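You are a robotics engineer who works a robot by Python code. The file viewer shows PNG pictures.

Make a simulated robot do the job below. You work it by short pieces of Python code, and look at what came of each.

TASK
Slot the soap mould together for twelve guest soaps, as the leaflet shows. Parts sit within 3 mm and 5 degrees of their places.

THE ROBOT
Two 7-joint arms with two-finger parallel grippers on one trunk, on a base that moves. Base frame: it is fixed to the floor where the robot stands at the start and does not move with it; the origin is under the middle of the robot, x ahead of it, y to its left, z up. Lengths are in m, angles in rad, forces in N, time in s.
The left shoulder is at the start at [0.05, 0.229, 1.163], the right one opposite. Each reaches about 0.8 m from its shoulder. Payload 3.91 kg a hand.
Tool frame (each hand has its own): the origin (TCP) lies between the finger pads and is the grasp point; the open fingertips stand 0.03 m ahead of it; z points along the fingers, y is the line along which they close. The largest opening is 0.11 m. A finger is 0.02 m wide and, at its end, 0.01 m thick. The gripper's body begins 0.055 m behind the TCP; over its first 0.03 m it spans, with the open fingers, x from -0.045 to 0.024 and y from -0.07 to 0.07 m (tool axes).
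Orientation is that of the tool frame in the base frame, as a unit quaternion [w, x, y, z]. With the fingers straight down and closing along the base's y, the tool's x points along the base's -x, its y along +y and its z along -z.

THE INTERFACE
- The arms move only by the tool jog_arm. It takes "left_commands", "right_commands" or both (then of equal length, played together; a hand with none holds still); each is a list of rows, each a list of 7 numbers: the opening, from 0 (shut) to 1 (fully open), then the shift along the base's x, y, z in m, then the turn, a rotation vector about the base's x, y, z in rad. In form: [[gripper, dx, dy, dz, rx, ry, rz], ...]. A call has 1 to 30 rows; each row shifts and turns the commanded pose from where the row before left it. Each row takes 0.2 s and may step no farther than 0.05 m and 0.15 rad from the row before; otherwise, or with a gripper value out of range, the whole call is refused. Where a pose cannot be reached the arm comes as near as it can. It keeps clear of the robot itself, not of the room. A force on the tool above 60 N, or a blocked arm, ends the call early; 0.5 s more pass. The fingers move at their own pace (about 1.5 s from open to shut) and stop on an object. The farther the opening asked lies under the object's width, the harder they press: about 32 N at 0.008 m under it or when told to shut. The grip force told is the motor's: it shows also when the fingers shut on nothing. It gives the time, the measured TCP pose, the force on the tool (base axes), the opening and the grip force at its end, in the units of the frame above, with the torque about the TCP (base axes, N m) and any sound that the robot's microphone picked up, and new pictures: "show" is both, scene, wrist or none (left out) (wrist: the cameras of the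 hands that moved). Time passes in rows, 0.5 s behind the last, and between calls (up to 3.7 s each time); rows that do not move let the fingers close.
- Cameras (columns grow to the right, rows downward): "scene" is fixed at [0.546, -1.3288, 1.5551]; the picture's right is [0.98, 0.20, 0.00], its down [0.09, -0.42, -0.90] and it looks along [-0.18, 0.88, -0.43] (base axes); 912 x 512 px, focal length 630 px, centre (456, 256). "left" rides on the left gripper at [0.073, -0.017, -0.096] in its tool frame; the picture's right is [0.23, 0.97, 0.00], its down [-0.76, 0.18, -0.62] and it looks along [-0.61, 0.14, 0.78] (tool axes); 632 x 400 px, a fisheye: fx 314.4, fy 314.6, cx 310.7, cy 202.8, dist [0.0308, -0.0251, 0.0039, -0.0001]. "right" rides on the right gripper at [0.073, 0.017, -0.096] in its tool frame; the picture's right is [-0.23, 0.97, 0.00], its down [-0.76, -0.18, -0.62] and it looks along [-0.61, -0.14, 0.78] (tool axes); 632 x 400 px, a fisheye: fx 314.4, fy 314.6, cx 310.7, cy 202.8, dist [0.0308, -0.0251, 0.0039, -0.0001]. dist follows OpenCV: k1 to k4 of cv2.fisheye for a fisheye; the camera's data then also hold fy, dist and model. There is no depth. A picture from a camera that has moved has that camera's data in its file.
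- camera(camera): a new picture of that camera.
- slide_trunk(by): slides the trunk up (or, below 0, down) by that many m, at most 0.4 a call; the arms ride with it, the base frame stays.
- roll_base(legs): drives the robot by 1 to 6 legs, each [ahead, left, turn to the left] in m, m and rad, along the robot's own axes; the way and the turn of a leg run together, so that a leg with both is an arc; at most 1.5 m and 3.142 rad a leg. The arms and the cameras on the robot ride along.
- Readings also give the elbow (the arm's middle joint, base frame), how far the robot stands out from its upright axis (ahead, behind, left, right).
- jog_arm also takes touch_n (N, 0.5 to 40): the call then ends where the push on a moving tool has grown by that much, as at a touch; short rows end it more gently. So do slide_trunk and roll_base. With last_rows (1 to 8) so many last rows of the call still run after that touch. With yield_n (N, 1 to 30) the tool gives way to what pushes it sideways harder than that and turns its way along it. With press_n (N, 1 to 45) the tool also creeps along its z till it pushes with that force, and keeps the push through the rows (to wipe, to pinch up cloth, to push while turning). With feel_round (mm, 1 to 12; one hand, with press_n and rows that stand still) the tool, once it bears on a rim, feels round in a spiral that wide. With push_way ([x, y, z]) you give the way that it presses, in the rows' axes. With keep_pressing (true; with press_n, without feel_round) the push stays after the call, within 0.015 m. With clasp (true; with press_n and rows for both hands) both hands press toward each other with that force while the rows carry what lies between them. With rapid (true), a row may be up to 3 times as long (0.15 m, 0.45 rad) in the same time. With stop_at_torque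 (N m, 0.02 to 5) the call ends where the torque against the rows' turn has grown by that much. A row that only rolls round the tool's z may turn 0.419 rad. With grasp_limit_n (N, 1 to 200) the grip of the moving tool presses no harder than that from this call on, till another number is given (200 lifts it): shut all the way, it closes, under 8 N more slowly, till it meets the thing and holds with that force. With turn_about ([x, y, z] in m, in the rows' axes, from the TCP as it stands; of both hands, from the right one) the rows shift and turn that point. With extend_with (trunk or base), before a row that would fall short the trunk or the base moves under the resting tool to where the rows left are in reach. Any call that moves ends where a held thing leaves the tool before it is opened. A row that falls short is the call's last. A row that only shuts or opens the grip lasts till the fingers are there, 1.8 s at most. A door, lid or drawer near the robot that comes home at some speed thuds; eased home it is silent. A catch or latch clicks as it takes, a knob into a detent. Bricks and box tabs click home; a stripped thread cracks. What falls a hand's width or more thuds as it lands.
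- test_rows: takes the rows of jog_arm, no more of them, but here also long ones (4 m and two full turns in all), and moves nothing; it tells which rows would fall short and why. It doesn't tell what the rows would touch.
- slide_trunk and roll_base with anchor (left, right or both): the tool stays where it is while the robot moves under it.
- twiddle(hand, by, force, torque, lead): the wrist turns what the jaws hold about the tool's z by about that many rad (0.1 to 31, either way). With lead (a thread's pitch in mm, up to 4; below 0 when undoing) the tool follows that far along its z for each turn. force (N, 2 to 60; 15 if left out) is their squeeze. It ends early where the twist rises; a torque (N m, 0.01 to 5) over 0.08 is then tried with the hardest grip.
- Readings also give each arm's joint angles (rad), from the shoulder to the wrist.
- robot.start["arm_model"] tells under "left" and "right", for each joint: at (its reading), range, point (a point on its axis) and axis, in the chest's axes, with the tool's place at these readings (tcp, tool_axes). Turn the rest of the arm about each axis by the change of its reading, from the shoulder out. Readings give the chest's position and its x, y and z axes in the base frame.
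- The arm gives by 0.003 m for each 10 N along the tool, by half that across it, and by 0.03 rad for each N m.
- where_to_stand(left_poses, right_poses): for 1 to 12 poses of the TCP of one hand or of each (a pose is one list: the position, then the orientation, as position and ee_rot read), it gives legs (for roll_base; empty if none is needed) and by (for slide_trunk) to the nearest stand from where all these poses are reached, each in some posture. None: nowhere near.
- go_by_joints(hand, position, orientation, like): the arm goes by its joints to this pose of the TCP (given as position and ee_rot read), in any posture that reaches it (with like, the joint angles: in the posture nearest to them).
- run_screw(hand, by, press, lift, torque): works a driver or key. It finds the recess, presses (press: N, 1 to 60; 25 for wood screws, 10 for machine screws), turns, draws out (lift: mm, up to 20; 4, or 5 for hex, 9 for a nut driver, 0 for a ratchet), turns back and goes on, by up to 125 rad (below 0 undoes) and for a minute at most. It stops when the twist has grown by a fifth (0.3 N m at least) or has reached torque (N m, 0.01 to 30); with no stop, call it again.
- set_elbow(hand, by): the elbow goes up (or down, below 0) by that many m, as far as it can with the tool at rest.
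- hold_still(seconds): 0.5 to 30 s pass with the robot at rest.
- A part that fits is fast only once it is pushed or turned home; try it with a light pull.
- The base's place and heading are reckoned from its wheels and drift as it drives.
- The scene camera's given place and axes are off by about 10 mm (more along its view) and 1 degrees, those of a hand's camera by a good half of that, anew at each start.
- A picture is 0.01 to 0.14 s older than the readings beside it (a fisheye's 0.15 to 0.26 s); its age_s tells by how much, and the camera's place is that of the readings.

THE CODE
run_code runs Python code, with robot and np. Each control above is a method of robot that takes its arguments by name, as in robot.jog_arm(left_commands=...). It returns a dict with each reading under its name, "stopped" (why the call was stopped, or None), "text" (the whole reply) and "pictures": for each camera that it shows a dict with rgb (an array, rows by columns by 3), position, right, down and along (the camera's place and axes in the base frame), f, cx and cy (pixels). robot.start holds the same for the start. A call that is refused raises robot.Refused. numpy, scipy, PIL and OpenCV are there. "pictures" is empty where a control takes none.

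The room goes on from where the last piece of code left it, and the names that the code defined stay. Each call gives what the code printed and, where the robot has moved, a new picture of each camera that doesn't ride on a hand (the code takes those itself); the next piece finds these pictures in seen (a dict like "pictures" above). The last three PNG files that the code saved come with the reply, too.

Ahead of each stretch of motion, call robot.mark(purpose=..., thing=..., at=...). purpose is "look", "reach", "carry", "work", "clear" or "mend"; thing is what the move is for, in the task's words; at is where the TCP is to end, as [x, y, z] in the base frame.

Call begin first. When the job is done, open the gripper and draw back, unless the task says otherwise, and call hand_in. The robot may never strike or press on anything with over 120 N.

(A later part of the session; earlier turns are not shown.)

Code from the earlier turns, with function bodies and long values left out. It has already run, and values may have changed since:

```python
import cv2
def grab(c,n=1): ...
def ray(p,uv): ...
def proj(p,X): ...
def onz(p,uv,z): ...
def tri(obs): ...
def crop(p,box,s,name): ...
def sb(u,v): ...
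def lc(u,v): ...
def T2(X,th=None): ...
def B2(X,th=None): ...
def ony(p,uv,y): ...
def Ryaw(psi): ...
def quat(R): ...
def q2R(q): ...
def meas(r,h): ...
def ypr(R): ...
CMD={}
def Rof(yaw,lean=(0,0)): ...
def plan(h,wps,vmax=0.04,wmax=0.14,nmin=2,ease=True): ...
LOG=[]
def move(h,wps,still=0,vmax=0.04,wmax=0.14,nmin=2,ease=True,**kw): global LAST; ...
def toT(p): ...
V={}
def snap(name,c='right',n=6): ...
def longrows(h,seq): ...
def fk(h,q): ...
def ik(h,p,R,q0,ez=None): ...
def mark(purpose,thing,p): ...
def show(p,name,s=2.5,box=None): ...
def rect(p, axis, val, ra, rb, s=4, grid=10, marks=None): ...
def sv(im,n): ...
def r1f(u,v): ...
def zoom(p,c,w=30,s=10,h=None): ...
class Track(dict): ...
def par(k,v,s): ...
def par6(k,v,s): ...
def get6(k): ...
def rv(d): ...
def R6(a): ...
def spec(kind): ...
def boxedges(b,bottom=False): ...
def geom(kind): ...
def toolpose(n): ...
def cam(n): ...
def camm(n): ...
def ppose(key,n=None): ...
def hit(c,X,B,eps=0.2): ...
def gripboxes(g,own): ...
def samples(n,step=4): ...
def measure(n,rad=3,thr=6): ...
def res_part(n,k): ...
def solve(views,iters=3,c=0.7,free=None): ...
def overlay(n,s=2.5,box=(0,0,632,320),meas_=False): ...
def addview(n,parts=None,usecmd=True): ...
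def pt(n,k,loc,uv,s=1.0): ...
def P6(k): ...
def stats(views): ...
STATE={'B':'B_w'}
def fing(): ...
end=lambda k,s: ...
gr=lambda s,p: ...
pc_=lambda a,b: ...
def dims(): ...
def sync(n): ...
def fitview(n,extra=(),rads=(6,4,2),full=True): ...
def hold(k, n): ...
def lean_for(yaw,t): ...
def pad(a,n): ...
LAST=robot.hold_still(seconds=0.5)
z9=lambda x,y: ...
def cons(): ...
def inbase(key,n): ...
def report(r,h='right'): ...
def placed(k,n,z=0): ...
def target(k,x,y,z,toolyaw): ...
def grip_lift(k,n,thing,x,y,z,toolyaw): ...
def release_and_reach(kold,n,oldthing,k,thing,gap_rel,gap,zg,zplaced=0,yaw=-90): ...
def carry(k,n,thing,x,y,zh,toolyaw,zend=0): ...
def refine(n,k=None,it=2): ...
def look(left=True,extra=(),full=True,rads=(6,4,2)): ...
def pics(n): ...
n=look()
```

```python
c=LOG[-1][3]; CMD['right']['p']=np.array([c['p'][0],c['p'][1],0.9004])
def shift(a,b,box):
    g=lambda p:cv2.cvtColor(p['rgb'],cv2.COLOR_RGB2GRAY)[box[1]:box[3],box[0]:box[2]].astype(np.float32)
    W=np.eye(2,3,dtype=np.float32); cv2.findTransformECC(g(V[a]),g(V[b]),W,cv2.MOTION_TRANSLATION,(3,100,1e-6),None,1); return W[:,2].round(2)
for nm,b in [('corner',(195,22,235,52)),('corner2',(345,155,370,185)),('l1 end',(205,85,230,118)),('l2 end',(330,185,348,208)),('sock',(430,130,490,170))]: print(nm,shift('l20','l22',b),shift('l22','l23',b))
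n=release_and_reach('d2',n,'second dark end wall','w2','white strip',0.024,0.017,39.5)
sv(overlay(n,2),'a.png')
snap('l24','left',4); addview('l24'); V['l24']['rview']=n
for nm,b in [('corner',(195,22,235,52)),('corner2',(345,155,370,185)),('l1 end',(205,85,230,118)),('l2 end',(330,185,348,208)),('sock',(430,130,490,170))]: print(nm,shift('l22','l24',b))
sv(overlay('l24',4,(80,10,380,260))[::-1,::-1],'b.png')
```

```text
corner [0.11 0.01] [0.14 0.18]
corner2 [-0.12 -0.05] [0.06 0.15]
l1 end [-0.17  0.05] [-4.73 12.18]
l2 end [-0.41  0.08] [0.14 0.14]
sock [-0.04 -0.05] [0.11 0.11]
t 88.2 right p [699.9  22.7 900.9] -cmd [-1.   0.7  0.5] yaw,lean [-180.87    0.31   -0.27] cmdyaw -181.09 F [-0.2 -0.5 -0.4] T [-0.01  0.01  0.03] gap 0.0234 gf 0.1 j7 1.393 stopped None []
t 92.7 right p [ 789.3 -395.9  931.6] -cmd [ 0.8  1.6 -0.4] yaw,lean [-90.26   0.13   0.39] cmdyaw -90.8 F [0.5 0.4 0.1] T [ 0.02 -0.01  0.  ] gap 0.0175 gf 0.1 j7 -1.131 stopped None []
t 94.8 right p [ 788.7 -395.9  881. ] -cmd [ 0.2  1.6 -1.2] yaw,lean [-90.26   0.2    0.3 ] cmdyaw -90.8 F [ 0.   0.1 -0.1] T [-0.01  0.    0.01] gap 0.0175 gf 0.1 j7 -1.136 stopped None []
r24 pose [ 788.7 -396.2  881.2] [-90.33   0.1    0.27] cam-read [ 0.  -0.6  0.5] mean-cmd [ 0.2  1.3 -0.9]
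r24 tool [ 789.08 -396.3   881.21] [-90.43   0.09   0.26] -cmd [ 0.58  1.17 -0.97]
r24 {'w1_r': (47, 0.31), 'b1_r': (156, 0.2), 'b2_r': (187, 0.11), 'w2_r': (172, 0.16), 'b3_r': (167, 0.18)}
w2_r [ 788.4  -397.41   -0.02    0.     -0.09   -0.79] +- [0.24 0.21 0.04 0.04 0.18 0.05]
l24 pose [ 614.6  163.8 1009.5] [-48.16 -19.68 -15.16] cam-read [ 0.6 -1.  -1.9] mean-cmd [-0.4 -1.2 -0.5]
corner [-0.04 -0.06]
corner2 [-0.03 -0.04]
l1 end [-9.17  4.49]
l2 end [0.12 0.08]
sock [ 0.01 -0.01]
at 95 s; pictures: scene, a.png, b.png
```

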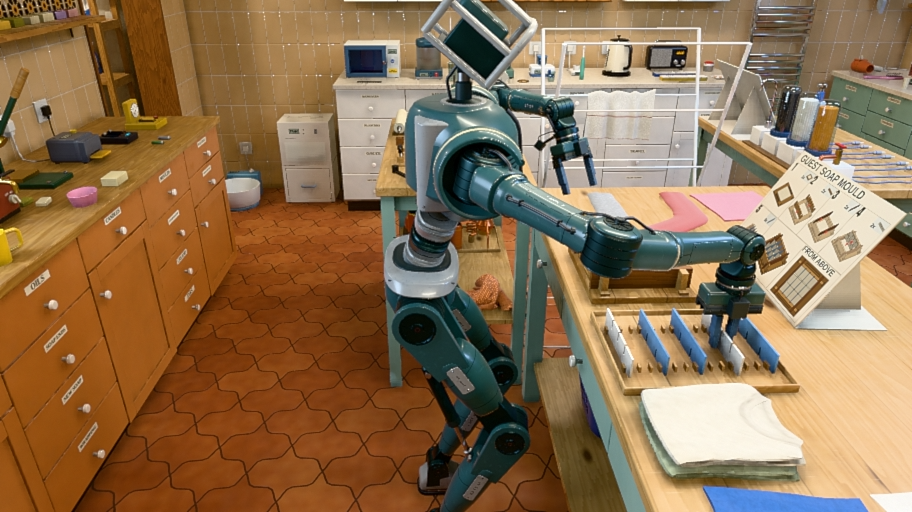

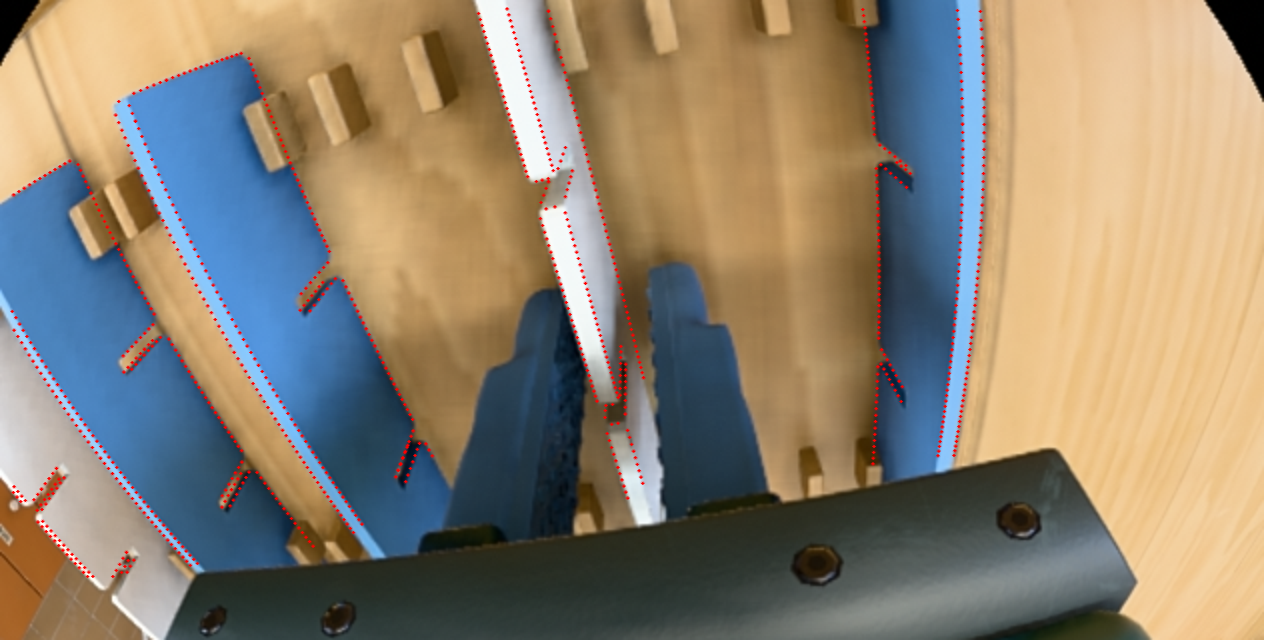

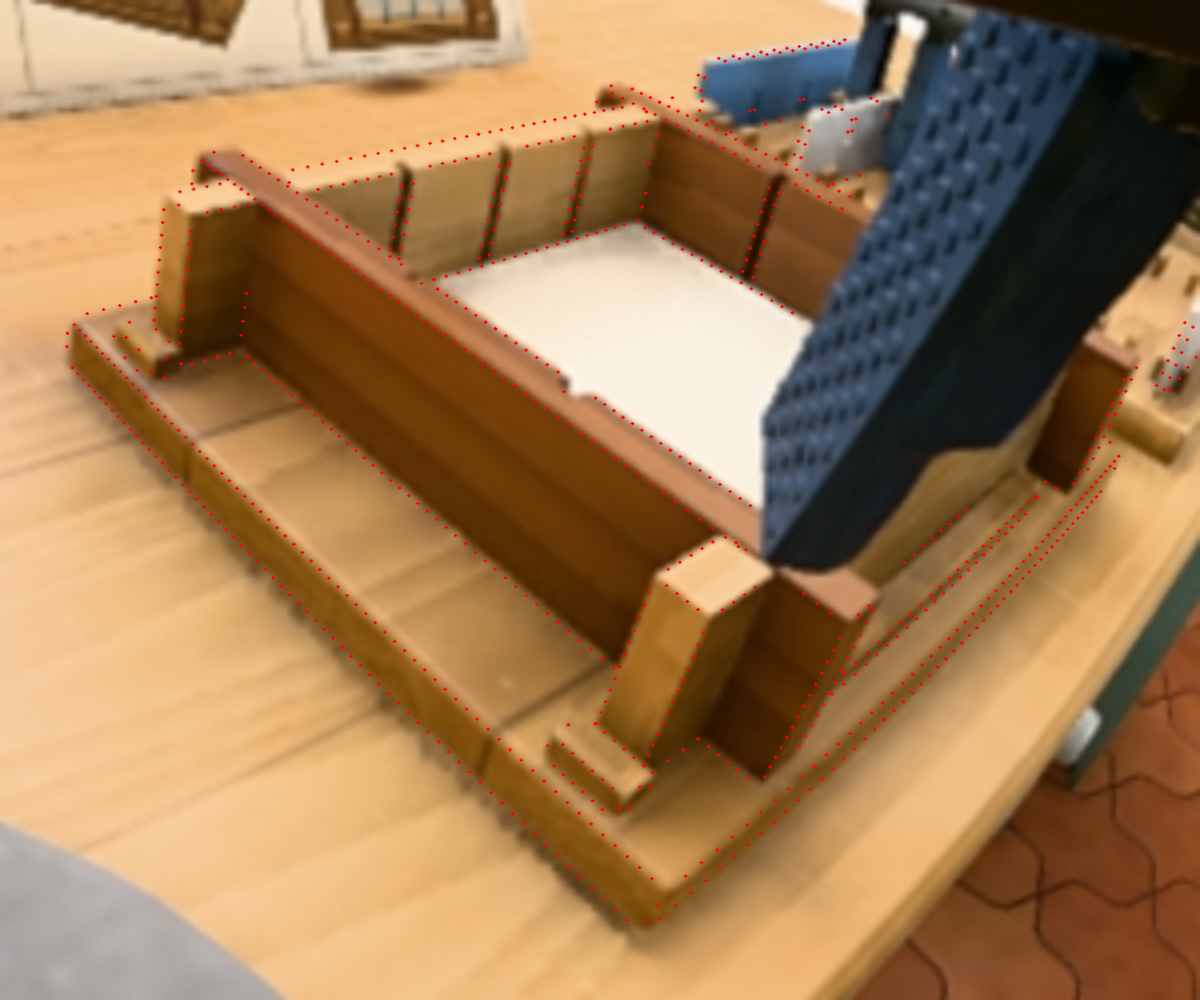

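```python
EP=[1]
def epoch():
    EP[0]+=1
    for k,s in STATE.items():
        if '_m' in s:
            a=get6(s); z=0 if k[0] in 'ld' else a[2]; new=f'{k}_m{EP[0]}'; par6(new,[a[0],a[1],z,0,0,a[5]],[.5,.5,.3,.08,.4,.25]); STATE[k]=new
epoch(); V['l24']['parts']=list(STATE.values()); V['l24']['skip']=[k for k in STATE.values() if '_r' in k]; fitview('l24',rads=(2,2))
CMD['right']['yaw']=-90.5; CMD['right']['lean']=np.array([0.1,0.1])
n=carry('w2',n,'white strip',27.8,0,54,-90.1,zend=5)
refine(n,'w2',2)
```

```text
l24 tool [ 614.49  163.88 1009.42] [-48.11 -19.68 -15.17] -cmd [-0.51 -1.12 -0.58]
l24 {'B_w': (266, 0.29), 'd1_m2': (59, 0.21), 'l1_m2': (33, 0.16), 'l2_m2': (95, 0.16), 'd2_m2': (138, 0.22)}
t 95.4 right p [ 788.7 -395.9  881. ] -cmd [ 0.2  1.6 -1.2] yaw,lean [-90.26   0.2    0.3 ] cmdyaw -90.5 F [-0.  -0.1  0.4] T [-0.01 -0.01  0.  ] gap 0.0035 gf 31.7 j7 -1.136 stopped None []
held w2 [ -0.5   -1.17 -38.53] [-0.09 -0.35 -0.36]
t 96.6 right p [ 788.9 -397.1  896.5] -cmd [ 0.4  0.3 -0.7] yaw,lean [-90.43   0.04   0.32] cmdyaw -90.5 F [ 0.   0.2 -0.8] T [0.03 0.   0.01] gap 0.0034 gf 31.5 j7 -1.134 stopped None []
t 100.8 right p [727.  -70.3 956.8] -cmd [ 0.2  0.5 -0.3] yaw,lean [-90.75   0.2    0.3 ] cmdyaw -90.88 F [ 0.7  0.4 -0.3] T [-0.01 -0.02  0.04] gap 0.0034 gf 31.4 j7 -0.307 stopped None []
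t 102.6 right p [725.7 -70.4 948.6] -cmd [-1.1  0.4 -2.5] yaw,lean [-90.75   0.2    0.3 ] cmdyaw -90.88 F [-0.4  0.  -0. ] T [-0.03  0.05  0.02] gap 0.0034 gf 32.1 j7 -0.307 stopped None []
r25 pose [726.1 -70.7 948.9] [-90.74   0.22   0.25] cam-read [ 0.8 -0.7  0.7] mean-cmd [-0.7  0.1 -2.2]
r25 tool [725.89 -70.47 950.32] [-90.73   0.13   0.08] -cmd [-0.93  0.3  -0.78]
r25 {'B_w': (188, 0.28), 'd1_m2': (19, 0.33), 'l1_m2': (201, 0.12), 'l2_m2': (163, 0.26), 'w2_h': (47, 0.16), 'd2_m2': (113, 0.46)}
l25 pose [ 614.6  163.8 1009.5] [-48.16 -19.76 -15.17] cam-read [ 0.6 -1.  -1.9] mean-cmd [-0.4 -1.2 -0.5]
l25 tool [ 614.67  163.98 1009.54] [-48.11 -19.69 -15.15] -cmd [-0.33 -1.02 -0.46]
l25 {'B_w': (261, 0.26), 'd1_m2': (38, 0.23), 'l1_m2': (32, 0.14), 'l2_m2': (47, 0.19), 'w2_h': (73, 0.25), 'd2_m2': (137, 0.16)}
in base [27.27  0.2  53.12  0.09  0.18 -0.03]
w2_h [  0.03  -1.33 -38.76  -0.16   0.03  -0.02] +- [0.11 0.25 0.36 0.26 0.13 0.09]
B_w [698.94 -71.59 858.56  -0.04   0.05  -0.76] +- [0.14 0.16 0.28 0.03 0.03 0.04]
r25 {'B_w': (191, 0.39), 'd1_m2': (19, 0.14), 'l1_m2': (202, 0.16), 'l2_m2': (167, 0.18), 'w2_h': (47, 0.19), 'd2_m2': (114, 0.46)}
tool-cmd [-0.32  0.28 -0.56] [-90.77   0.23   0.2 ] -90.88190986646048
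in base [27.4   0.32 53.29  0.17  0.19 -0.03]
w2_h [  0.03  -1.26 -38.71  -0.09   0.03  -0.03] +- [0.11 0.24 0.36 0.26 0.13 0.09]
B_w [698.93 -71.59 858.56  -0.04   0.05  -0.76] +- [0.14 0.16 0.28 0.03 0.03 0.04]
d1_m2 [ -0.1  -93.99  -0.11  -0.     0.2  -90.34] +- [0.29 0.4  0.23 0.08 0.24 0.23]
l1_m2 [-88.8    0.37   0.34   0.05   0.23 179.85] +- [0.24 0.17 0.18 0.06 0.25 0.09]
l2_m2 [89.11 -0.23 -0.18 -0.03  0.33 -0.24] +- [0.23 0.21 0.19 0.07 0.25 0.08]
d2_m2 [ 0.61 93.74  0.24  0.02  0.18 89.87] +- [0.18 0.19 0.16 0.08 0.09 0.1 ]
at 103 s; pictures: scene, a.png, b.png
```

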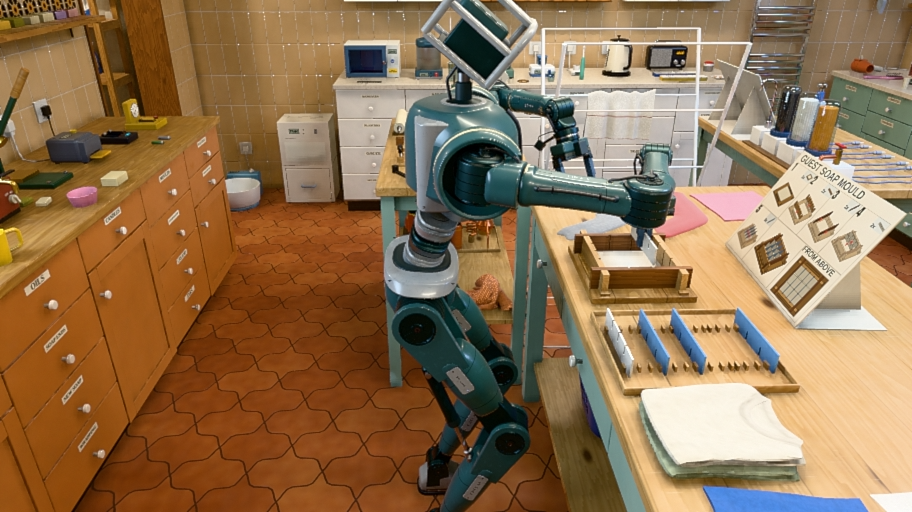

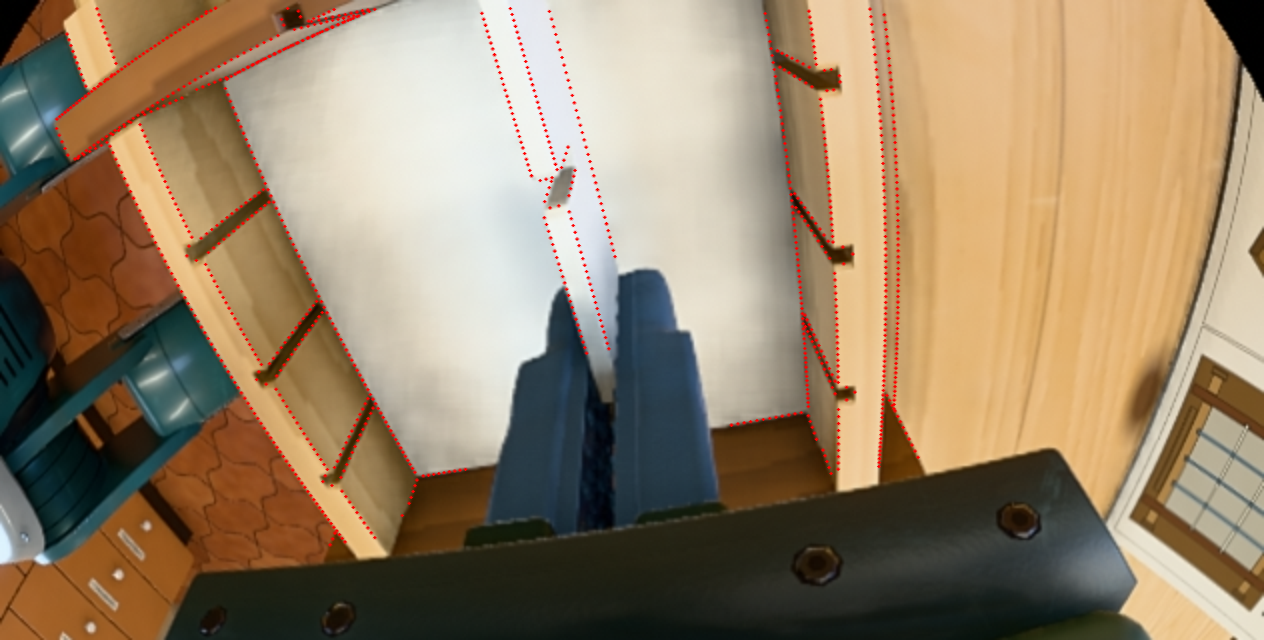

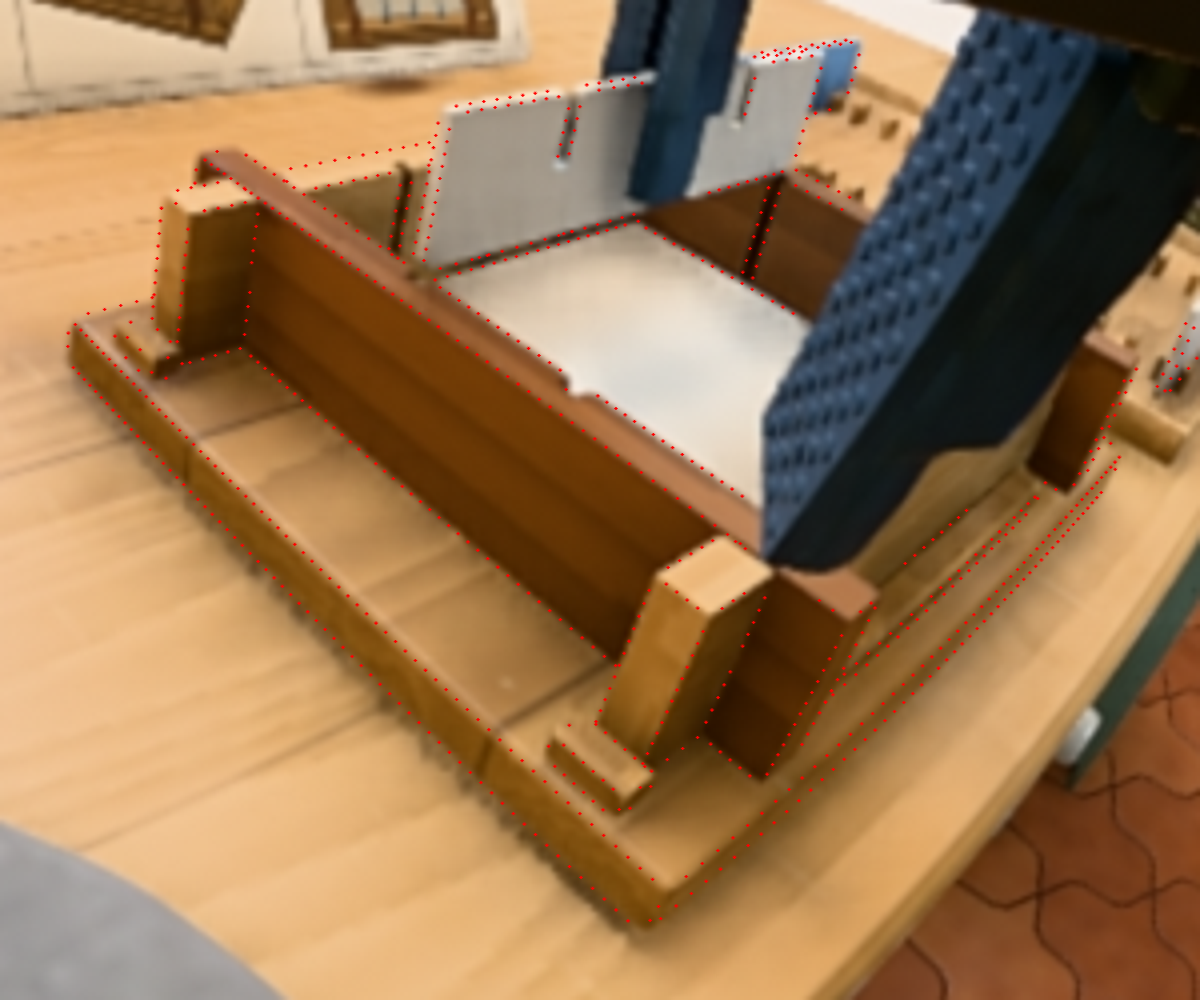

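```python
r=move('right',[dict(d=[0.0006,-0.0004,-0.0015],dyaw=-0.15),dict(d=[0,0,-0.0085])],vmax=0.0015,ease=False,touch_n=3,still=3)
n=look(); refine(n,'w2',1); pics(n)
```

```text
t 104.8 right p [728.2 -70.3 940.4] -cmd [ 0.8  0.8 -0.7] yaw,lean [-91.16   0.29   0.37] cmdyaw -91.03 F [-1.3  0.1 -0.3] T [-0.02  0.07  0.04] gap 0.0034 gf 32.3 j7 -0.307 stopped None []
r26 pose [728.  -70.7 939.8] [-91.15   0.26   0.35] cam-read [-0.3 -0.8 -1.2] mean-cmd [ 0.6  0.4 -1.3]
r26 tool [727.65 -70.28 940.85] [-91.17   0.29   0.27] -cmd [ 0.23  0.9  -0.24]
r26 {'B_w': (194, 0.42), 'd1_m2': (13, 0.12), 'l1_m2': (201, 0.13), 'l2_m2': (165, 0.19), 'w2_h': (68, 0.24), 'd2_m2': (121, 0.53)}
l26 pose [ 614.4  163.9 1009.5] [-48.16 -19.75 -15.18] cam-read [ 0.5 -1.  -1.9] mean-cmd [-0.6 -1.1 -0.5]
l26 tool [ 614.61  164.   1009.57] [-48.09 -19.7  -15.17] -cmd [-0.39 -1.   -0.43]
l26 {'B_w': (240, 0.33), 'd1_m2': (35, 0.19), 'l1_m2': (34, 0.12), 'l2_m2': (46, 0.28), 'w2_h': (68, 0.3), 'd2_m2': (134, 0.18)}
r26 {'B_w': (193, 0.37), 'd1_m2': (13, 0.14), 'l1_m2': (201, 0.16), 'l2_m2': (168, 0.19), 'w2_h': (68, 0.2), 'd2_m2': (120, 0.5)}
tool-cmd [ 0.38  0.89 -0.26] [-91.16   0.28   0.31] -91.03190986646048
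in base [28.62  0.63 43.79  0.19  0.3  -0.43]
w2_h [  0.03  -1.24 -38.62  -0.13   0.04  -0.02] +- [0.11 0.22 0.33 0.23 0.13 0.08]
B_w [698.93 -71.63 858.46  -0.04   0.05  -0.76] +- [0.14 0.15 0.27 0.03 0.03 0.04]
d1_m2 [ -0.02 -93.95  -0.11  -0.     0.22 -90.35] +- [0.26 0.39 0.22 0.08 0.23 0.22]
l1_m2 [-88.77   0.44   0.42   0.05   0.28 179.84] +- [0.21 0.13 0.16 0.06 0.21 0.07]
l2_m2 [89.14 -0.22 -0.22 -0.04  0.48 -0.26] +- [0.19 0.17 0.17 0.06 0.2  0.06]
d2_m2 [ 0.8  93.79  0.29  0.02  0.22 89.86] +- [0.14 0.16 0.14 0.08 0.07 0.08]
at 105 s; pictures: scene, a.png, b.png
```

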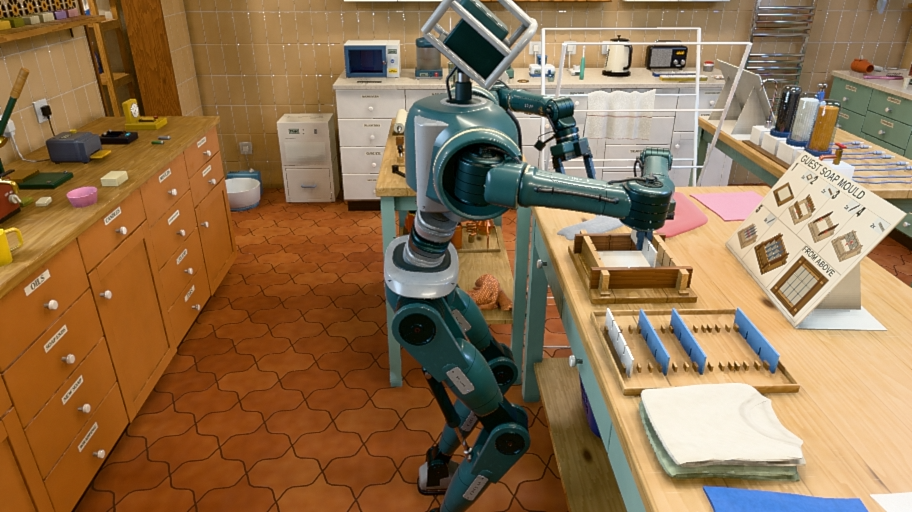

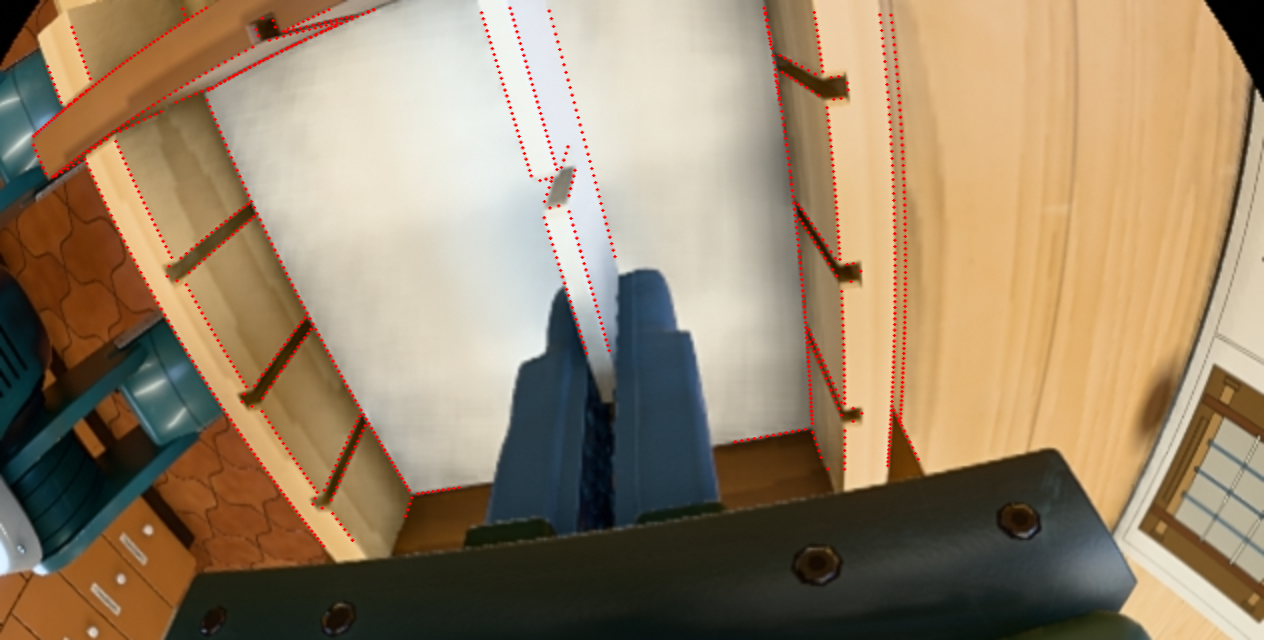

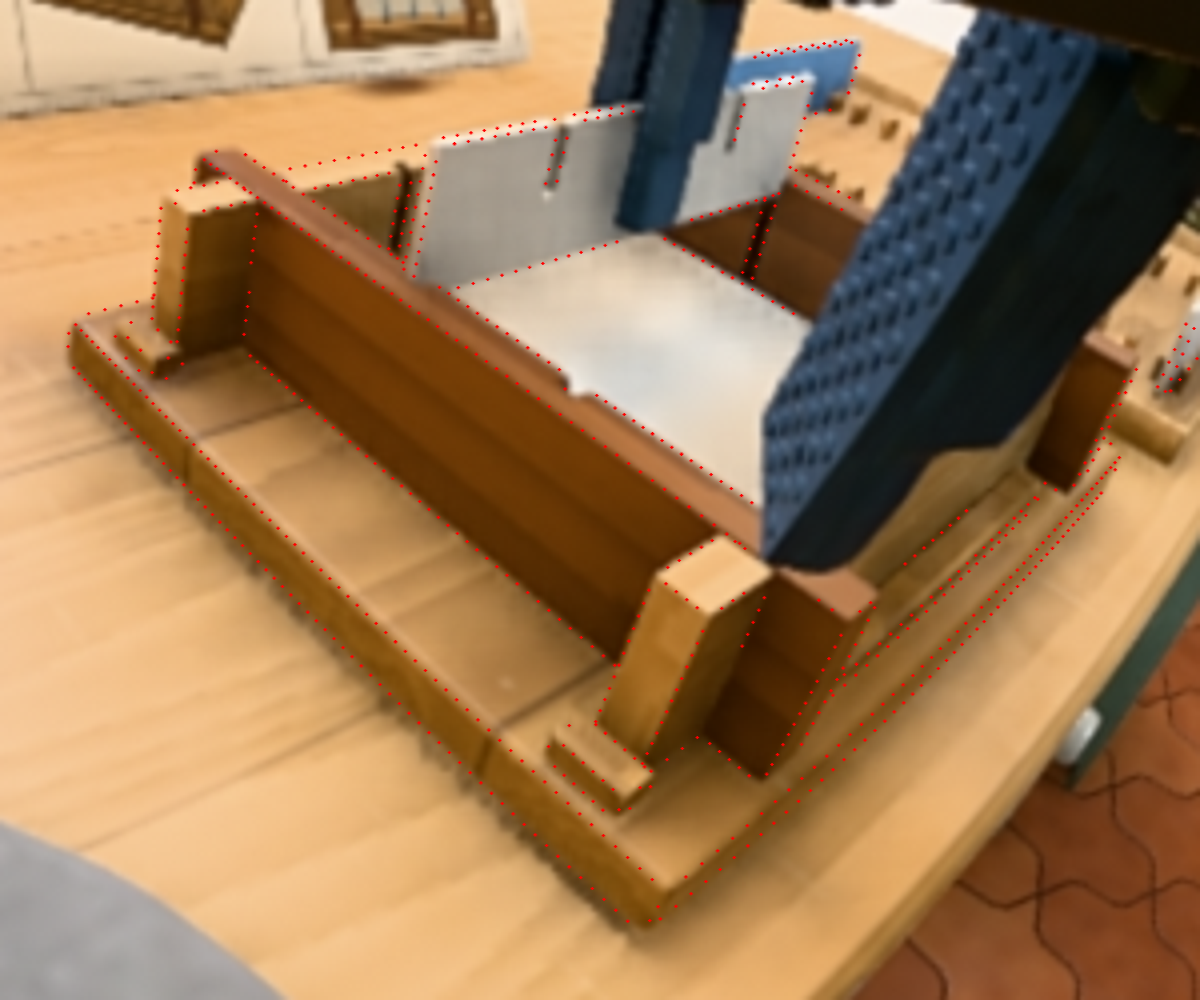

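```python
def move(h,wps,still=0,vmax=0.04,wmax=0.14,nmin=2,ease=True,**kw):
    global LAST
    rows,end=plan(h,wps,vmax,wmax,nmin,ease)
    rows+= [[rows[-1][0],0,0,0,0,0,0]]*still
    r=robot.jog_arm(**{h+'_commands':rows},**kw); LAST=r
    CMD[h]=end
    report(r,h)
    if r['stopped']:
        if "row's line" in r['stopped']: CMD[h]['p'][2]=meas(r,h)[0][2]
        else: CMD[h]['p']=meas(r,h)[0]
    return r
r=move('right',[dict(d=[-0.0004,-0.0003,-0.002],dyaw=0.08),dict(d=[0,0,-0.0395])],vmax=0.0022,ease=False,touch_n=7,still=3)
n=look(); refine(n,'w2',1); pics(n)
```

```text
t 109.4 right p [727.5 -69.9 903.3] -cmd [0.5 1.6 3.7] yaw,lean [-91.16   0.18   0.14] cmdyaw -90.95 F [-1.2 -2.   5.4] T [-0.02  0.    0.02] gap 0.0034 gf 32.3 j7 -0.309 stopped stopped in row 21 (right hand): the force on the tool changed by as much as was asked; the commanded pose now lies on the row's line, as far along as the tool got []
r27 pose [727.1 -69.9 902.8] [-91.21   0.16   0.14] cam-read [-0.7 -0.  -1. ] mean-cmd [ 0.1  1.6 -0.5]
r27 tool [727.26 -69.64 903.29] [-91.23   0.29   0.1 ] -cmd [ 0.24  1.84 -0.01]
r27 {'B_w': (155, 0.3), 'l1_m2': (175, 0.15), 'l2_m2': (175, 0.22), 'w2_h': (115, 0.39), 'd2_m2': (124, 0.48)}
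l27 pose [ 614.5  163.9 1009.5] [-48.15 -19.75 -15.17] cam-read [ 0.6 -1.  -1.9] mean-cmd [-0.5 -1.1 -0.5]
l27 tool [ 614.64  164.13 1009.45] [-48.09 -19.69 -15.16] -cmd [-0.36 -0.87 -0.55]
l27 {'B_w': (235, 0.34), 'd1_m2': (30, 0.22), 'l1_m2': (33, 0.17), 'l2_m2': (60, 0.14), 'w2_h': (37, 0.27), 'd2_m2': (131, 0.2)}
r27 {'B_w': (155, 0.27), 'l1_m2': (175, 0.17), 'l2_m2': (174, 0.2), 'w2_h': (115, 0.16), 'd2_m2': (121, 0.35)}
tool-cmd [ 0.26  1.84 -0.01] [-91.21   0.21   0.12] -90.95190986646048
in base [28.27  1.41  6.3   0.23  0.12 -0.41]
w2_h [  0.04  -1.12 -38.57  -0.02   0.06   0.04] +- [0.1  0.19 0.3  0.2  0.12 0.06]
B_w [698.93 -71.66 858.43  -0.04   0.06  -0.76] +- [0.13 0.15 0.27 0.03 0.03 0.04]
d1_m2 [ -0.   -93.95  -0.11  -0.     0.23 -90.37] +- [0.25 0.38 0.22 0.08 0.22 0.22]
l1_m2 [-88.66   0.49   0.49   0.03   0.24 179.83] +- [0.18 0.11 0.14 0.05 0.18 0.07]
l2_m2 [89.01 -0.09 -0.1  -0.04  0.57 -0.26] +- [0.16 0.15 0.16 0.06 0.16 0.06]
d2_m2 [ 1.   93.9   0.32  0.01  0.2  89.88] +- [0.12 0.14 0.13 0.08 0.07 0.07]
at 109 s; pictures: scene, a.png, b.png
```

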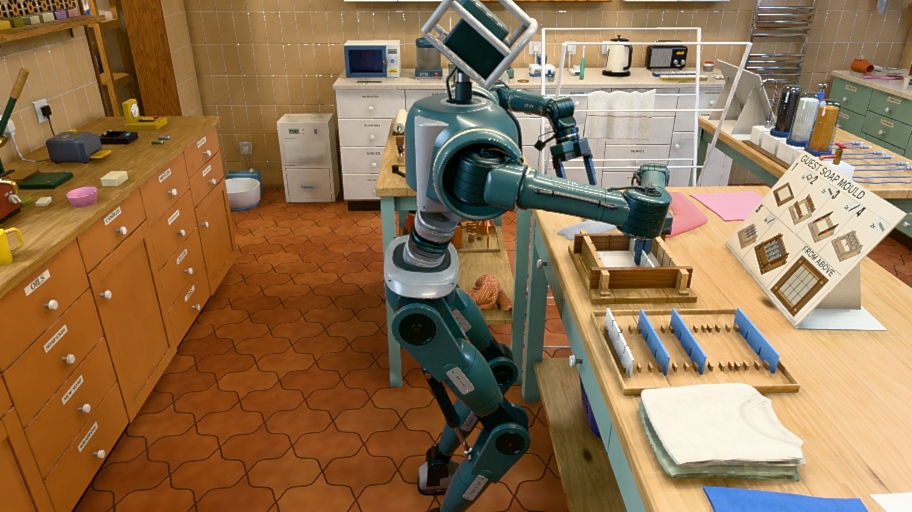

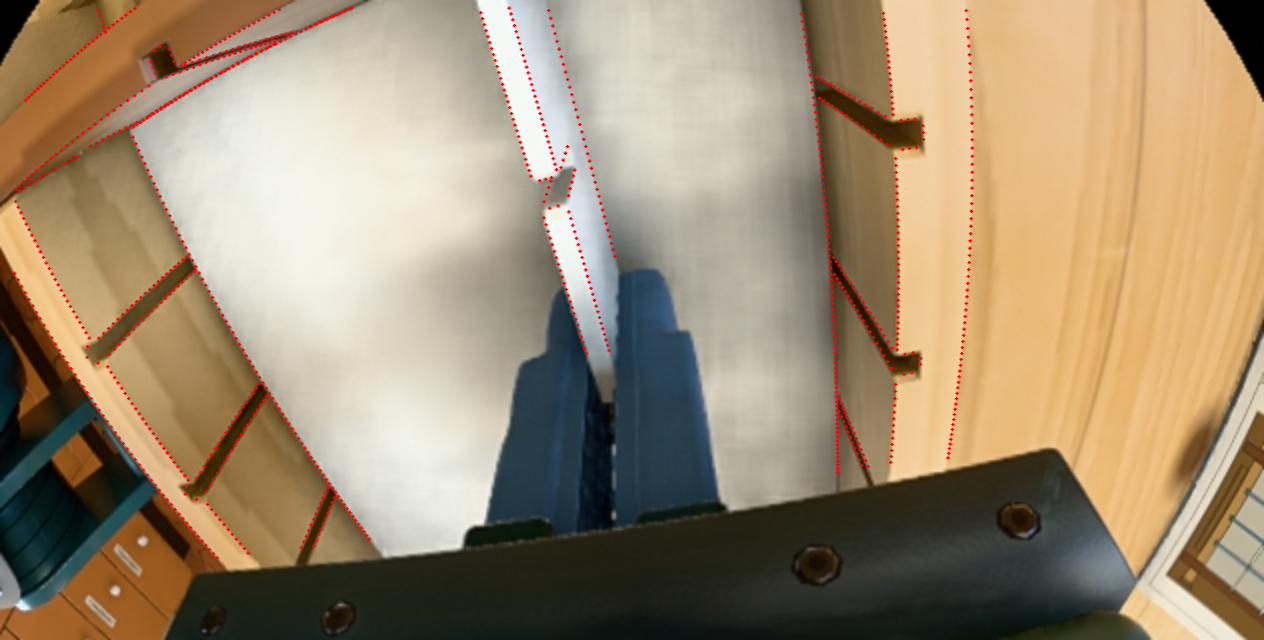

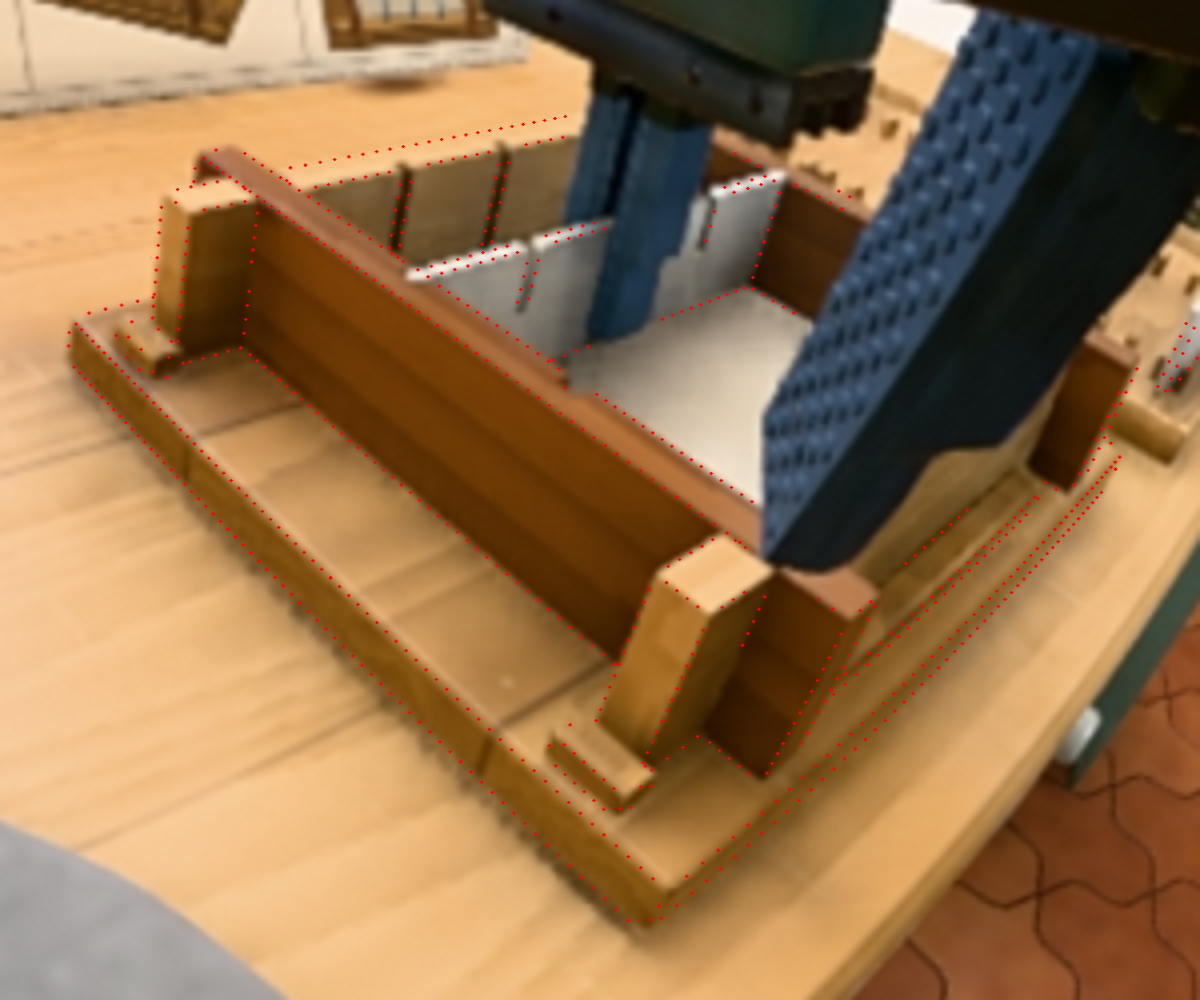

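```python
r=move('right',[dict(d=[-0.0002,-0.0012,0.0005])],nmin=1,ease=False,still=4)
epoch(); n=look(); refine(n,'w2',1)
```

```text
t 110.5 right p [726.7 -70.1 903.6] -cmd [-0.1  2.6 -0.2] yaw,lean [-91.16   0.18   0.14] cmdyaw -90.95 F [0.  0.3 0.2] T [-0.01 -0.01  0.02] gap 0.0034 gf 32.1 j7 -0.311 stopped None []
r28 pose [726.7 -70.1 902.8] [-91.24   0.16   0.19] cam-read [-0.1  0.1 -1.7] mean-cmd [-0.2  2.6 -1. ]
r28 tool [726.88 -70.76 903.06] [-91.28   0.26  -0.02] -cmd [ 0.06  1.92 -0.74]
r28 {'B_w': (153, 0.44), 'l1_m3': (179, 0.14), 'l2_m3': (175, 0.26), 'w2_h': (115, 0.14), 'd2_m3': (118, 0.37)}
l28 pose [ 614.5  163.8 1009.5] [-48.16 -19.76 -15.18] cam-read [ 0.5 -1.  -1.9] mean-cmd [-0.5 -1.2 -0.5]
l28 tool [ 614.65  164.15 1009.5 ] [-48.1  -19.73 -15.22] -cmd [-0.35 -0.85 -0.5 ]
l28 {'B_w': (233, 0.37), 'd1_m3': (30, 0.33), 'l1_m3': (34, 0.17), 'l2_m3': (62, 0.21), 'w2_h': (38, 0.32), 'd2_m3': (133, 0.22)}
r28 {'B_w': (153, 0.19), 'l1_m3': (178, 0.16), 'l2_m3': (177, 0.17), 'w2_h': (115, 0.12), 'd2_m3': (118, 0.25)}
tool-cmd [ 0.37  2.11 -0.5 ] [-91.22   0.18   0.12] -90.95190986646048
in base [28.22  0.44  6.35  0.2   0.13 -0.42]
w2_h [  0.04  -1.12 -38.53  -0.02   0.07   0.05] +- [0.1  0.17 0.29 0.18 0.11 0.06]
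B_w [698.89 -71.63 858.45  -0.04   0.06  -0.76] +- [0.13 0.15 0.26 0.03 0.03 0.04]
d1_m3 [  0.06 -93.88  -0.05  -0.     0.06 -90.36] +- [0.44 0.47 0.27 0.08 0.36 0.25]
l1_m3 [-88.63   0.54   0.38  -0.     0.06 179.77] +- [0.25 0.17 0.16 0.06 0.24 0.11]
l2_m3 [88.97  0.16 -0.04 -0.03  0.51 -0.26] +- [0.19 0.21 0.2  0.07 0.21 0.09]
d2_m3 [ 1.19 94.06  0.23 -0.01  0.11 89.91] +- [0.18 0.16 0.15 0.08 0.13 0.12]
at 111 s; pictures: scene
```

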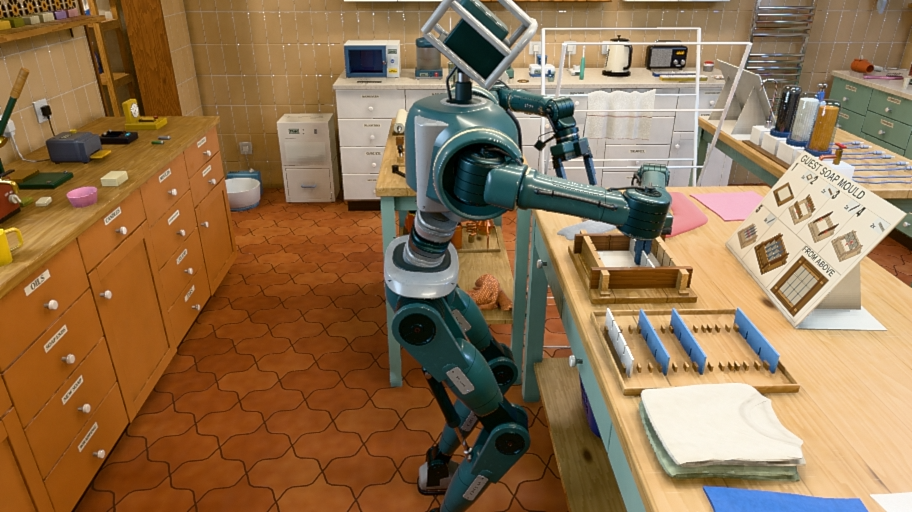

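```python
CMD['right']['p']=CMD['right']['p']+[0.0002,0.0012,0]; CMD['right']['yaw']-=0.2
n=release_and_reach('w2',n,'white strip','w1','second white strip',0.016,0.016,39.5,zplaced=6.1)
sv(overlay(n,2),'a.png')
```

```text
t 111.1 right p [726.7 -70.1 903.6] -cmd [-0.3  1.4 -0.2] yaw,lean [-91.16   0.18   0.14] cmdyaw -91.15 F [ 0.2 -0.3  0.3] T [-0.01  0.02 -0.01] gap 0.0155 gf 0.0 j7 -0.311 stopped None []
t 115.2 right p [ 584.8 -394.6  933.1] -cmd [1.1 0.4 1.1] yaw,lean [-90.68   0.27   0.21] cmdyaw -90.73 F [-0.7 -0.7 -0.7] T [ 0.01  0.02 -0.01] gap 0.0155 gf 0.0 j7 -0.857 stopped None []
t 117.3 right p [ 584.5 -394.4  882.1] -cmd [0.8 0.6 0. ] yaw,lean [-90.68   0.27   0.21] cmdyaw -90.73 F [-0.  -0.2  0. ] T [-0.   -0.02 -0.01] gap 0.0155 gf 0.1 j7 -0.843 stopped None []
r29 pose [ 584.2 -394.8  881.4] [-90.7    0.29   0.22] cam-read [-0.5 -0.7 -1.4] mean-cmd [ 0.5  0.2 -0.7]
r29 tool [ 583.43 -395.3   879.91] [-90.72   0.25   0.29] -cmd [-0.27 -0.29 -2.16]
r29 {'w1_r': (160, 0.17), 'b1_r': (166, 0.22), 'b2_r': (137, 0.12)}
w1_r [ 583.95 -394.89   -0.01    0.      0.31   -0.72] +- [0.26 0.22 0.04 0.04 0.22 0.06]
at 117 s; pictures: scene, a.png
```

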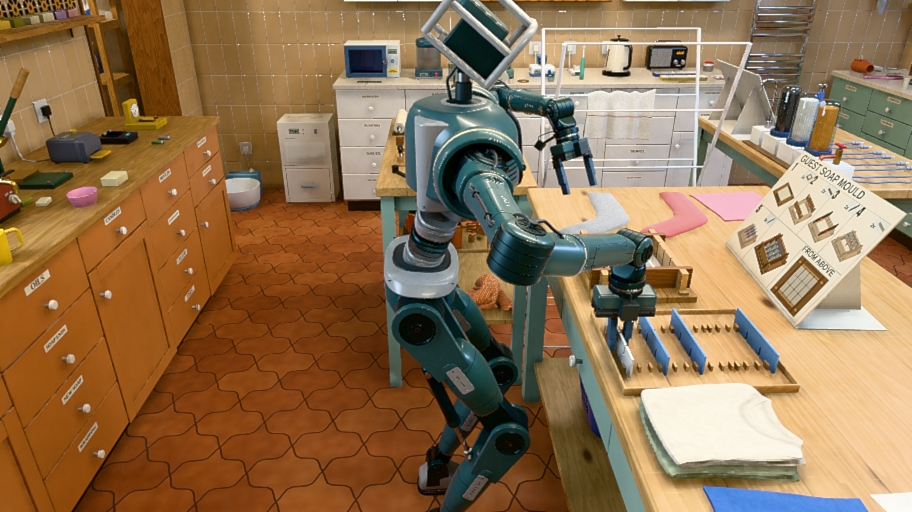

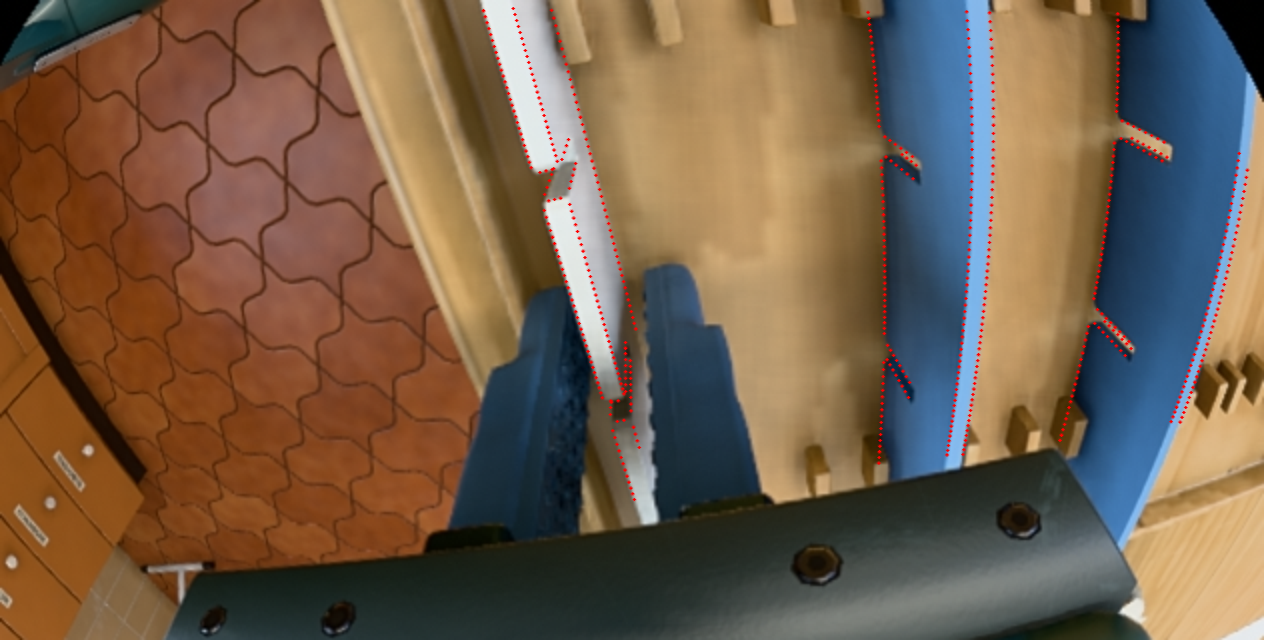

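```python
n=carry('w1',n,'second white strip',-27.3,0.1,54,-90.33,zend=6)
refine(n,'w1',2)
```

```text
t 118.1 right p [ 584.5 -394.4  882.2] -cmd [0.8 0.6 0.1] yaw,lean [-90.68   0.27   0.21] cmdyaw -90.73 F [ 0.1 -0.  -0.2] T [0.02 0.01 0.  ] gap 0.0036 gf 31.6 j7 -0.843 stopped None []
held w1 [  0.71   0.26 -37.17] [-0.25  0.03 -0.  ]
t 119.4 right p [ 584.9 -394.3  897.9] -cmd [1.2 0.7 0.8] yaw,lean [-90.59   0.34   0.12] cmdyaw -90.73 F [ 0.1  0.9 -0.1] T [-0.02 -0.03  0.  ] gap 0.0035 gf 31.8 j7 -0.848 stopped None []
t 123.6 right p [670.1 -72.  956. ] -cmd [-1.6 -0.6  0.3] yaw,lean [-91.16   0.02   0.16] cmdyaw -91.09 F [-0.1  0.6  0.9] T [0.01 0.02 0.03] gap 0.0035 gf 31.9 j7 -0.122 stopped None []
t 125.4 right p [672.  -70.3 949.4] -cmd [ 0.3  1.1 -0.3] yaw,lean [-91.    0.2   0.3] cmdyaw -91.09 F [-0.1  0.2 -0.3] T [-0.01  0.02 -0.02] gap 0.0035 gf 32.1 j7 -0.127 stopped None []
r30 pose [672.  -70.9 949.4] [-91.07   0.14   0.26] cam-read [ 0.  -1.2  0.1] mean-cmd [ 0.3  0.5 -0.2]
r30 tool [672.26 -70.64 949.45] [-91.19   0.02   0.24] -cmd [ 0.59  0.77 -0.23]
r30 {'B_w': (114, 0.14), 'w1_h': (66, 0.2), 'd1_m3': (20, 0.34), 'l1_m3': (148, 0.19), 'l2_m3': (174, 0.14), 'w2_m': (166, 0.25), 'd2_m3': (41, 0.65)}
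l30 pose [ 614.6  163.8 1009.5] [-48.16 -19.75 -15.18] cam-read [ 0.5 -1.  -1.9] mean-cmd [-0.4 -1.2 -0.5]
l30 tool [ 614.55  164.02 1009.53] [-48.07 -19.72 -15.2 ] -cmd [-0.45 -0.98 -0.47]
l30 {'B_w': (234, 0.35), 'w1_h': (57, 0.26), 'd1_m3': (33, 0.28), 'l1_m3': (34, 0.17), 'l2_m3': (95, 0.2), 'w2_m': (25, 0.34), 'd2_m3': (132, 0.18)}
in base [-26.71   0.8   54.11  -0.14   0.33  -0.49]
w1_h [  0.1    0.27 -37.01  -0.25   0.08  -0.05] +- [0.11 0.22 0.32 0.24 0.13 0.08]
B_w [698.87 -71.66 858.41  -0.05   0.07  -0.74] +- [0.13 0.14 0.25 0.03 0.03 0.04]
w2_m [28.31  0.18  6.12  0.03  0.04 -0.39] +- [0.23 0.2  0.22 0.09 0.29 0.08]
r30 {'B_w': (114, 0.09), 'w1_h': (67, 0.22), 'd1_m3': (20, 0.17), 'l1_m3': (149, 0.21), 'l2_m3': (174, 0.12), 'w2_m': (168, 0.19), 'd2_m3': (42, 0.37)}
tool-cmd [ 0.67  0.62 -0.11] [-91.18   0.07   0.31] -91.08517347067475
in base [-26.71   0.79  54.1   -0.14   0.33  -0.48]
w1_h [  0.1    0.26 -37.02  -0.25   0.08  -0.05] +- [0.11 0.22 0.32 0.24 0.13 0.08]
B_w [698.87 -71.66 858.41  -0.05   0.07  -0.74] +- [0.13 0.14 0.25 0.03 0.03 0.04]
d1_m3 [ -0.16 -94.03  -0.05   0.     0.16 -90.37] +- [0.28 0.4  0.25 0.08 0.25 0.21]
l1_m3 [-88.6    0.52   0.33   0.03  -0.1  179.77] +- [0.2  0.14 0.14 0.06 0.22 0.08]
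l2_m3 [88.89  0.06  0.03 -0.06  0.5  -0.26] +- [0.18 0.16 0.17 0.06 0.19 0.07]
w2_m [28.31  0.18  6.12  0.03  0.05 -0.39] +- [0.23 0.2  0.22 0.09 0.29 0.08]
d2_m3 [ 0.87 93.96  0.29 -0.01  0.18 89.9 ] +- [0.14 0.15 0.13 0.08 0.09 0.08]
at 125 s; pictures: scene, a.png, b.png
```

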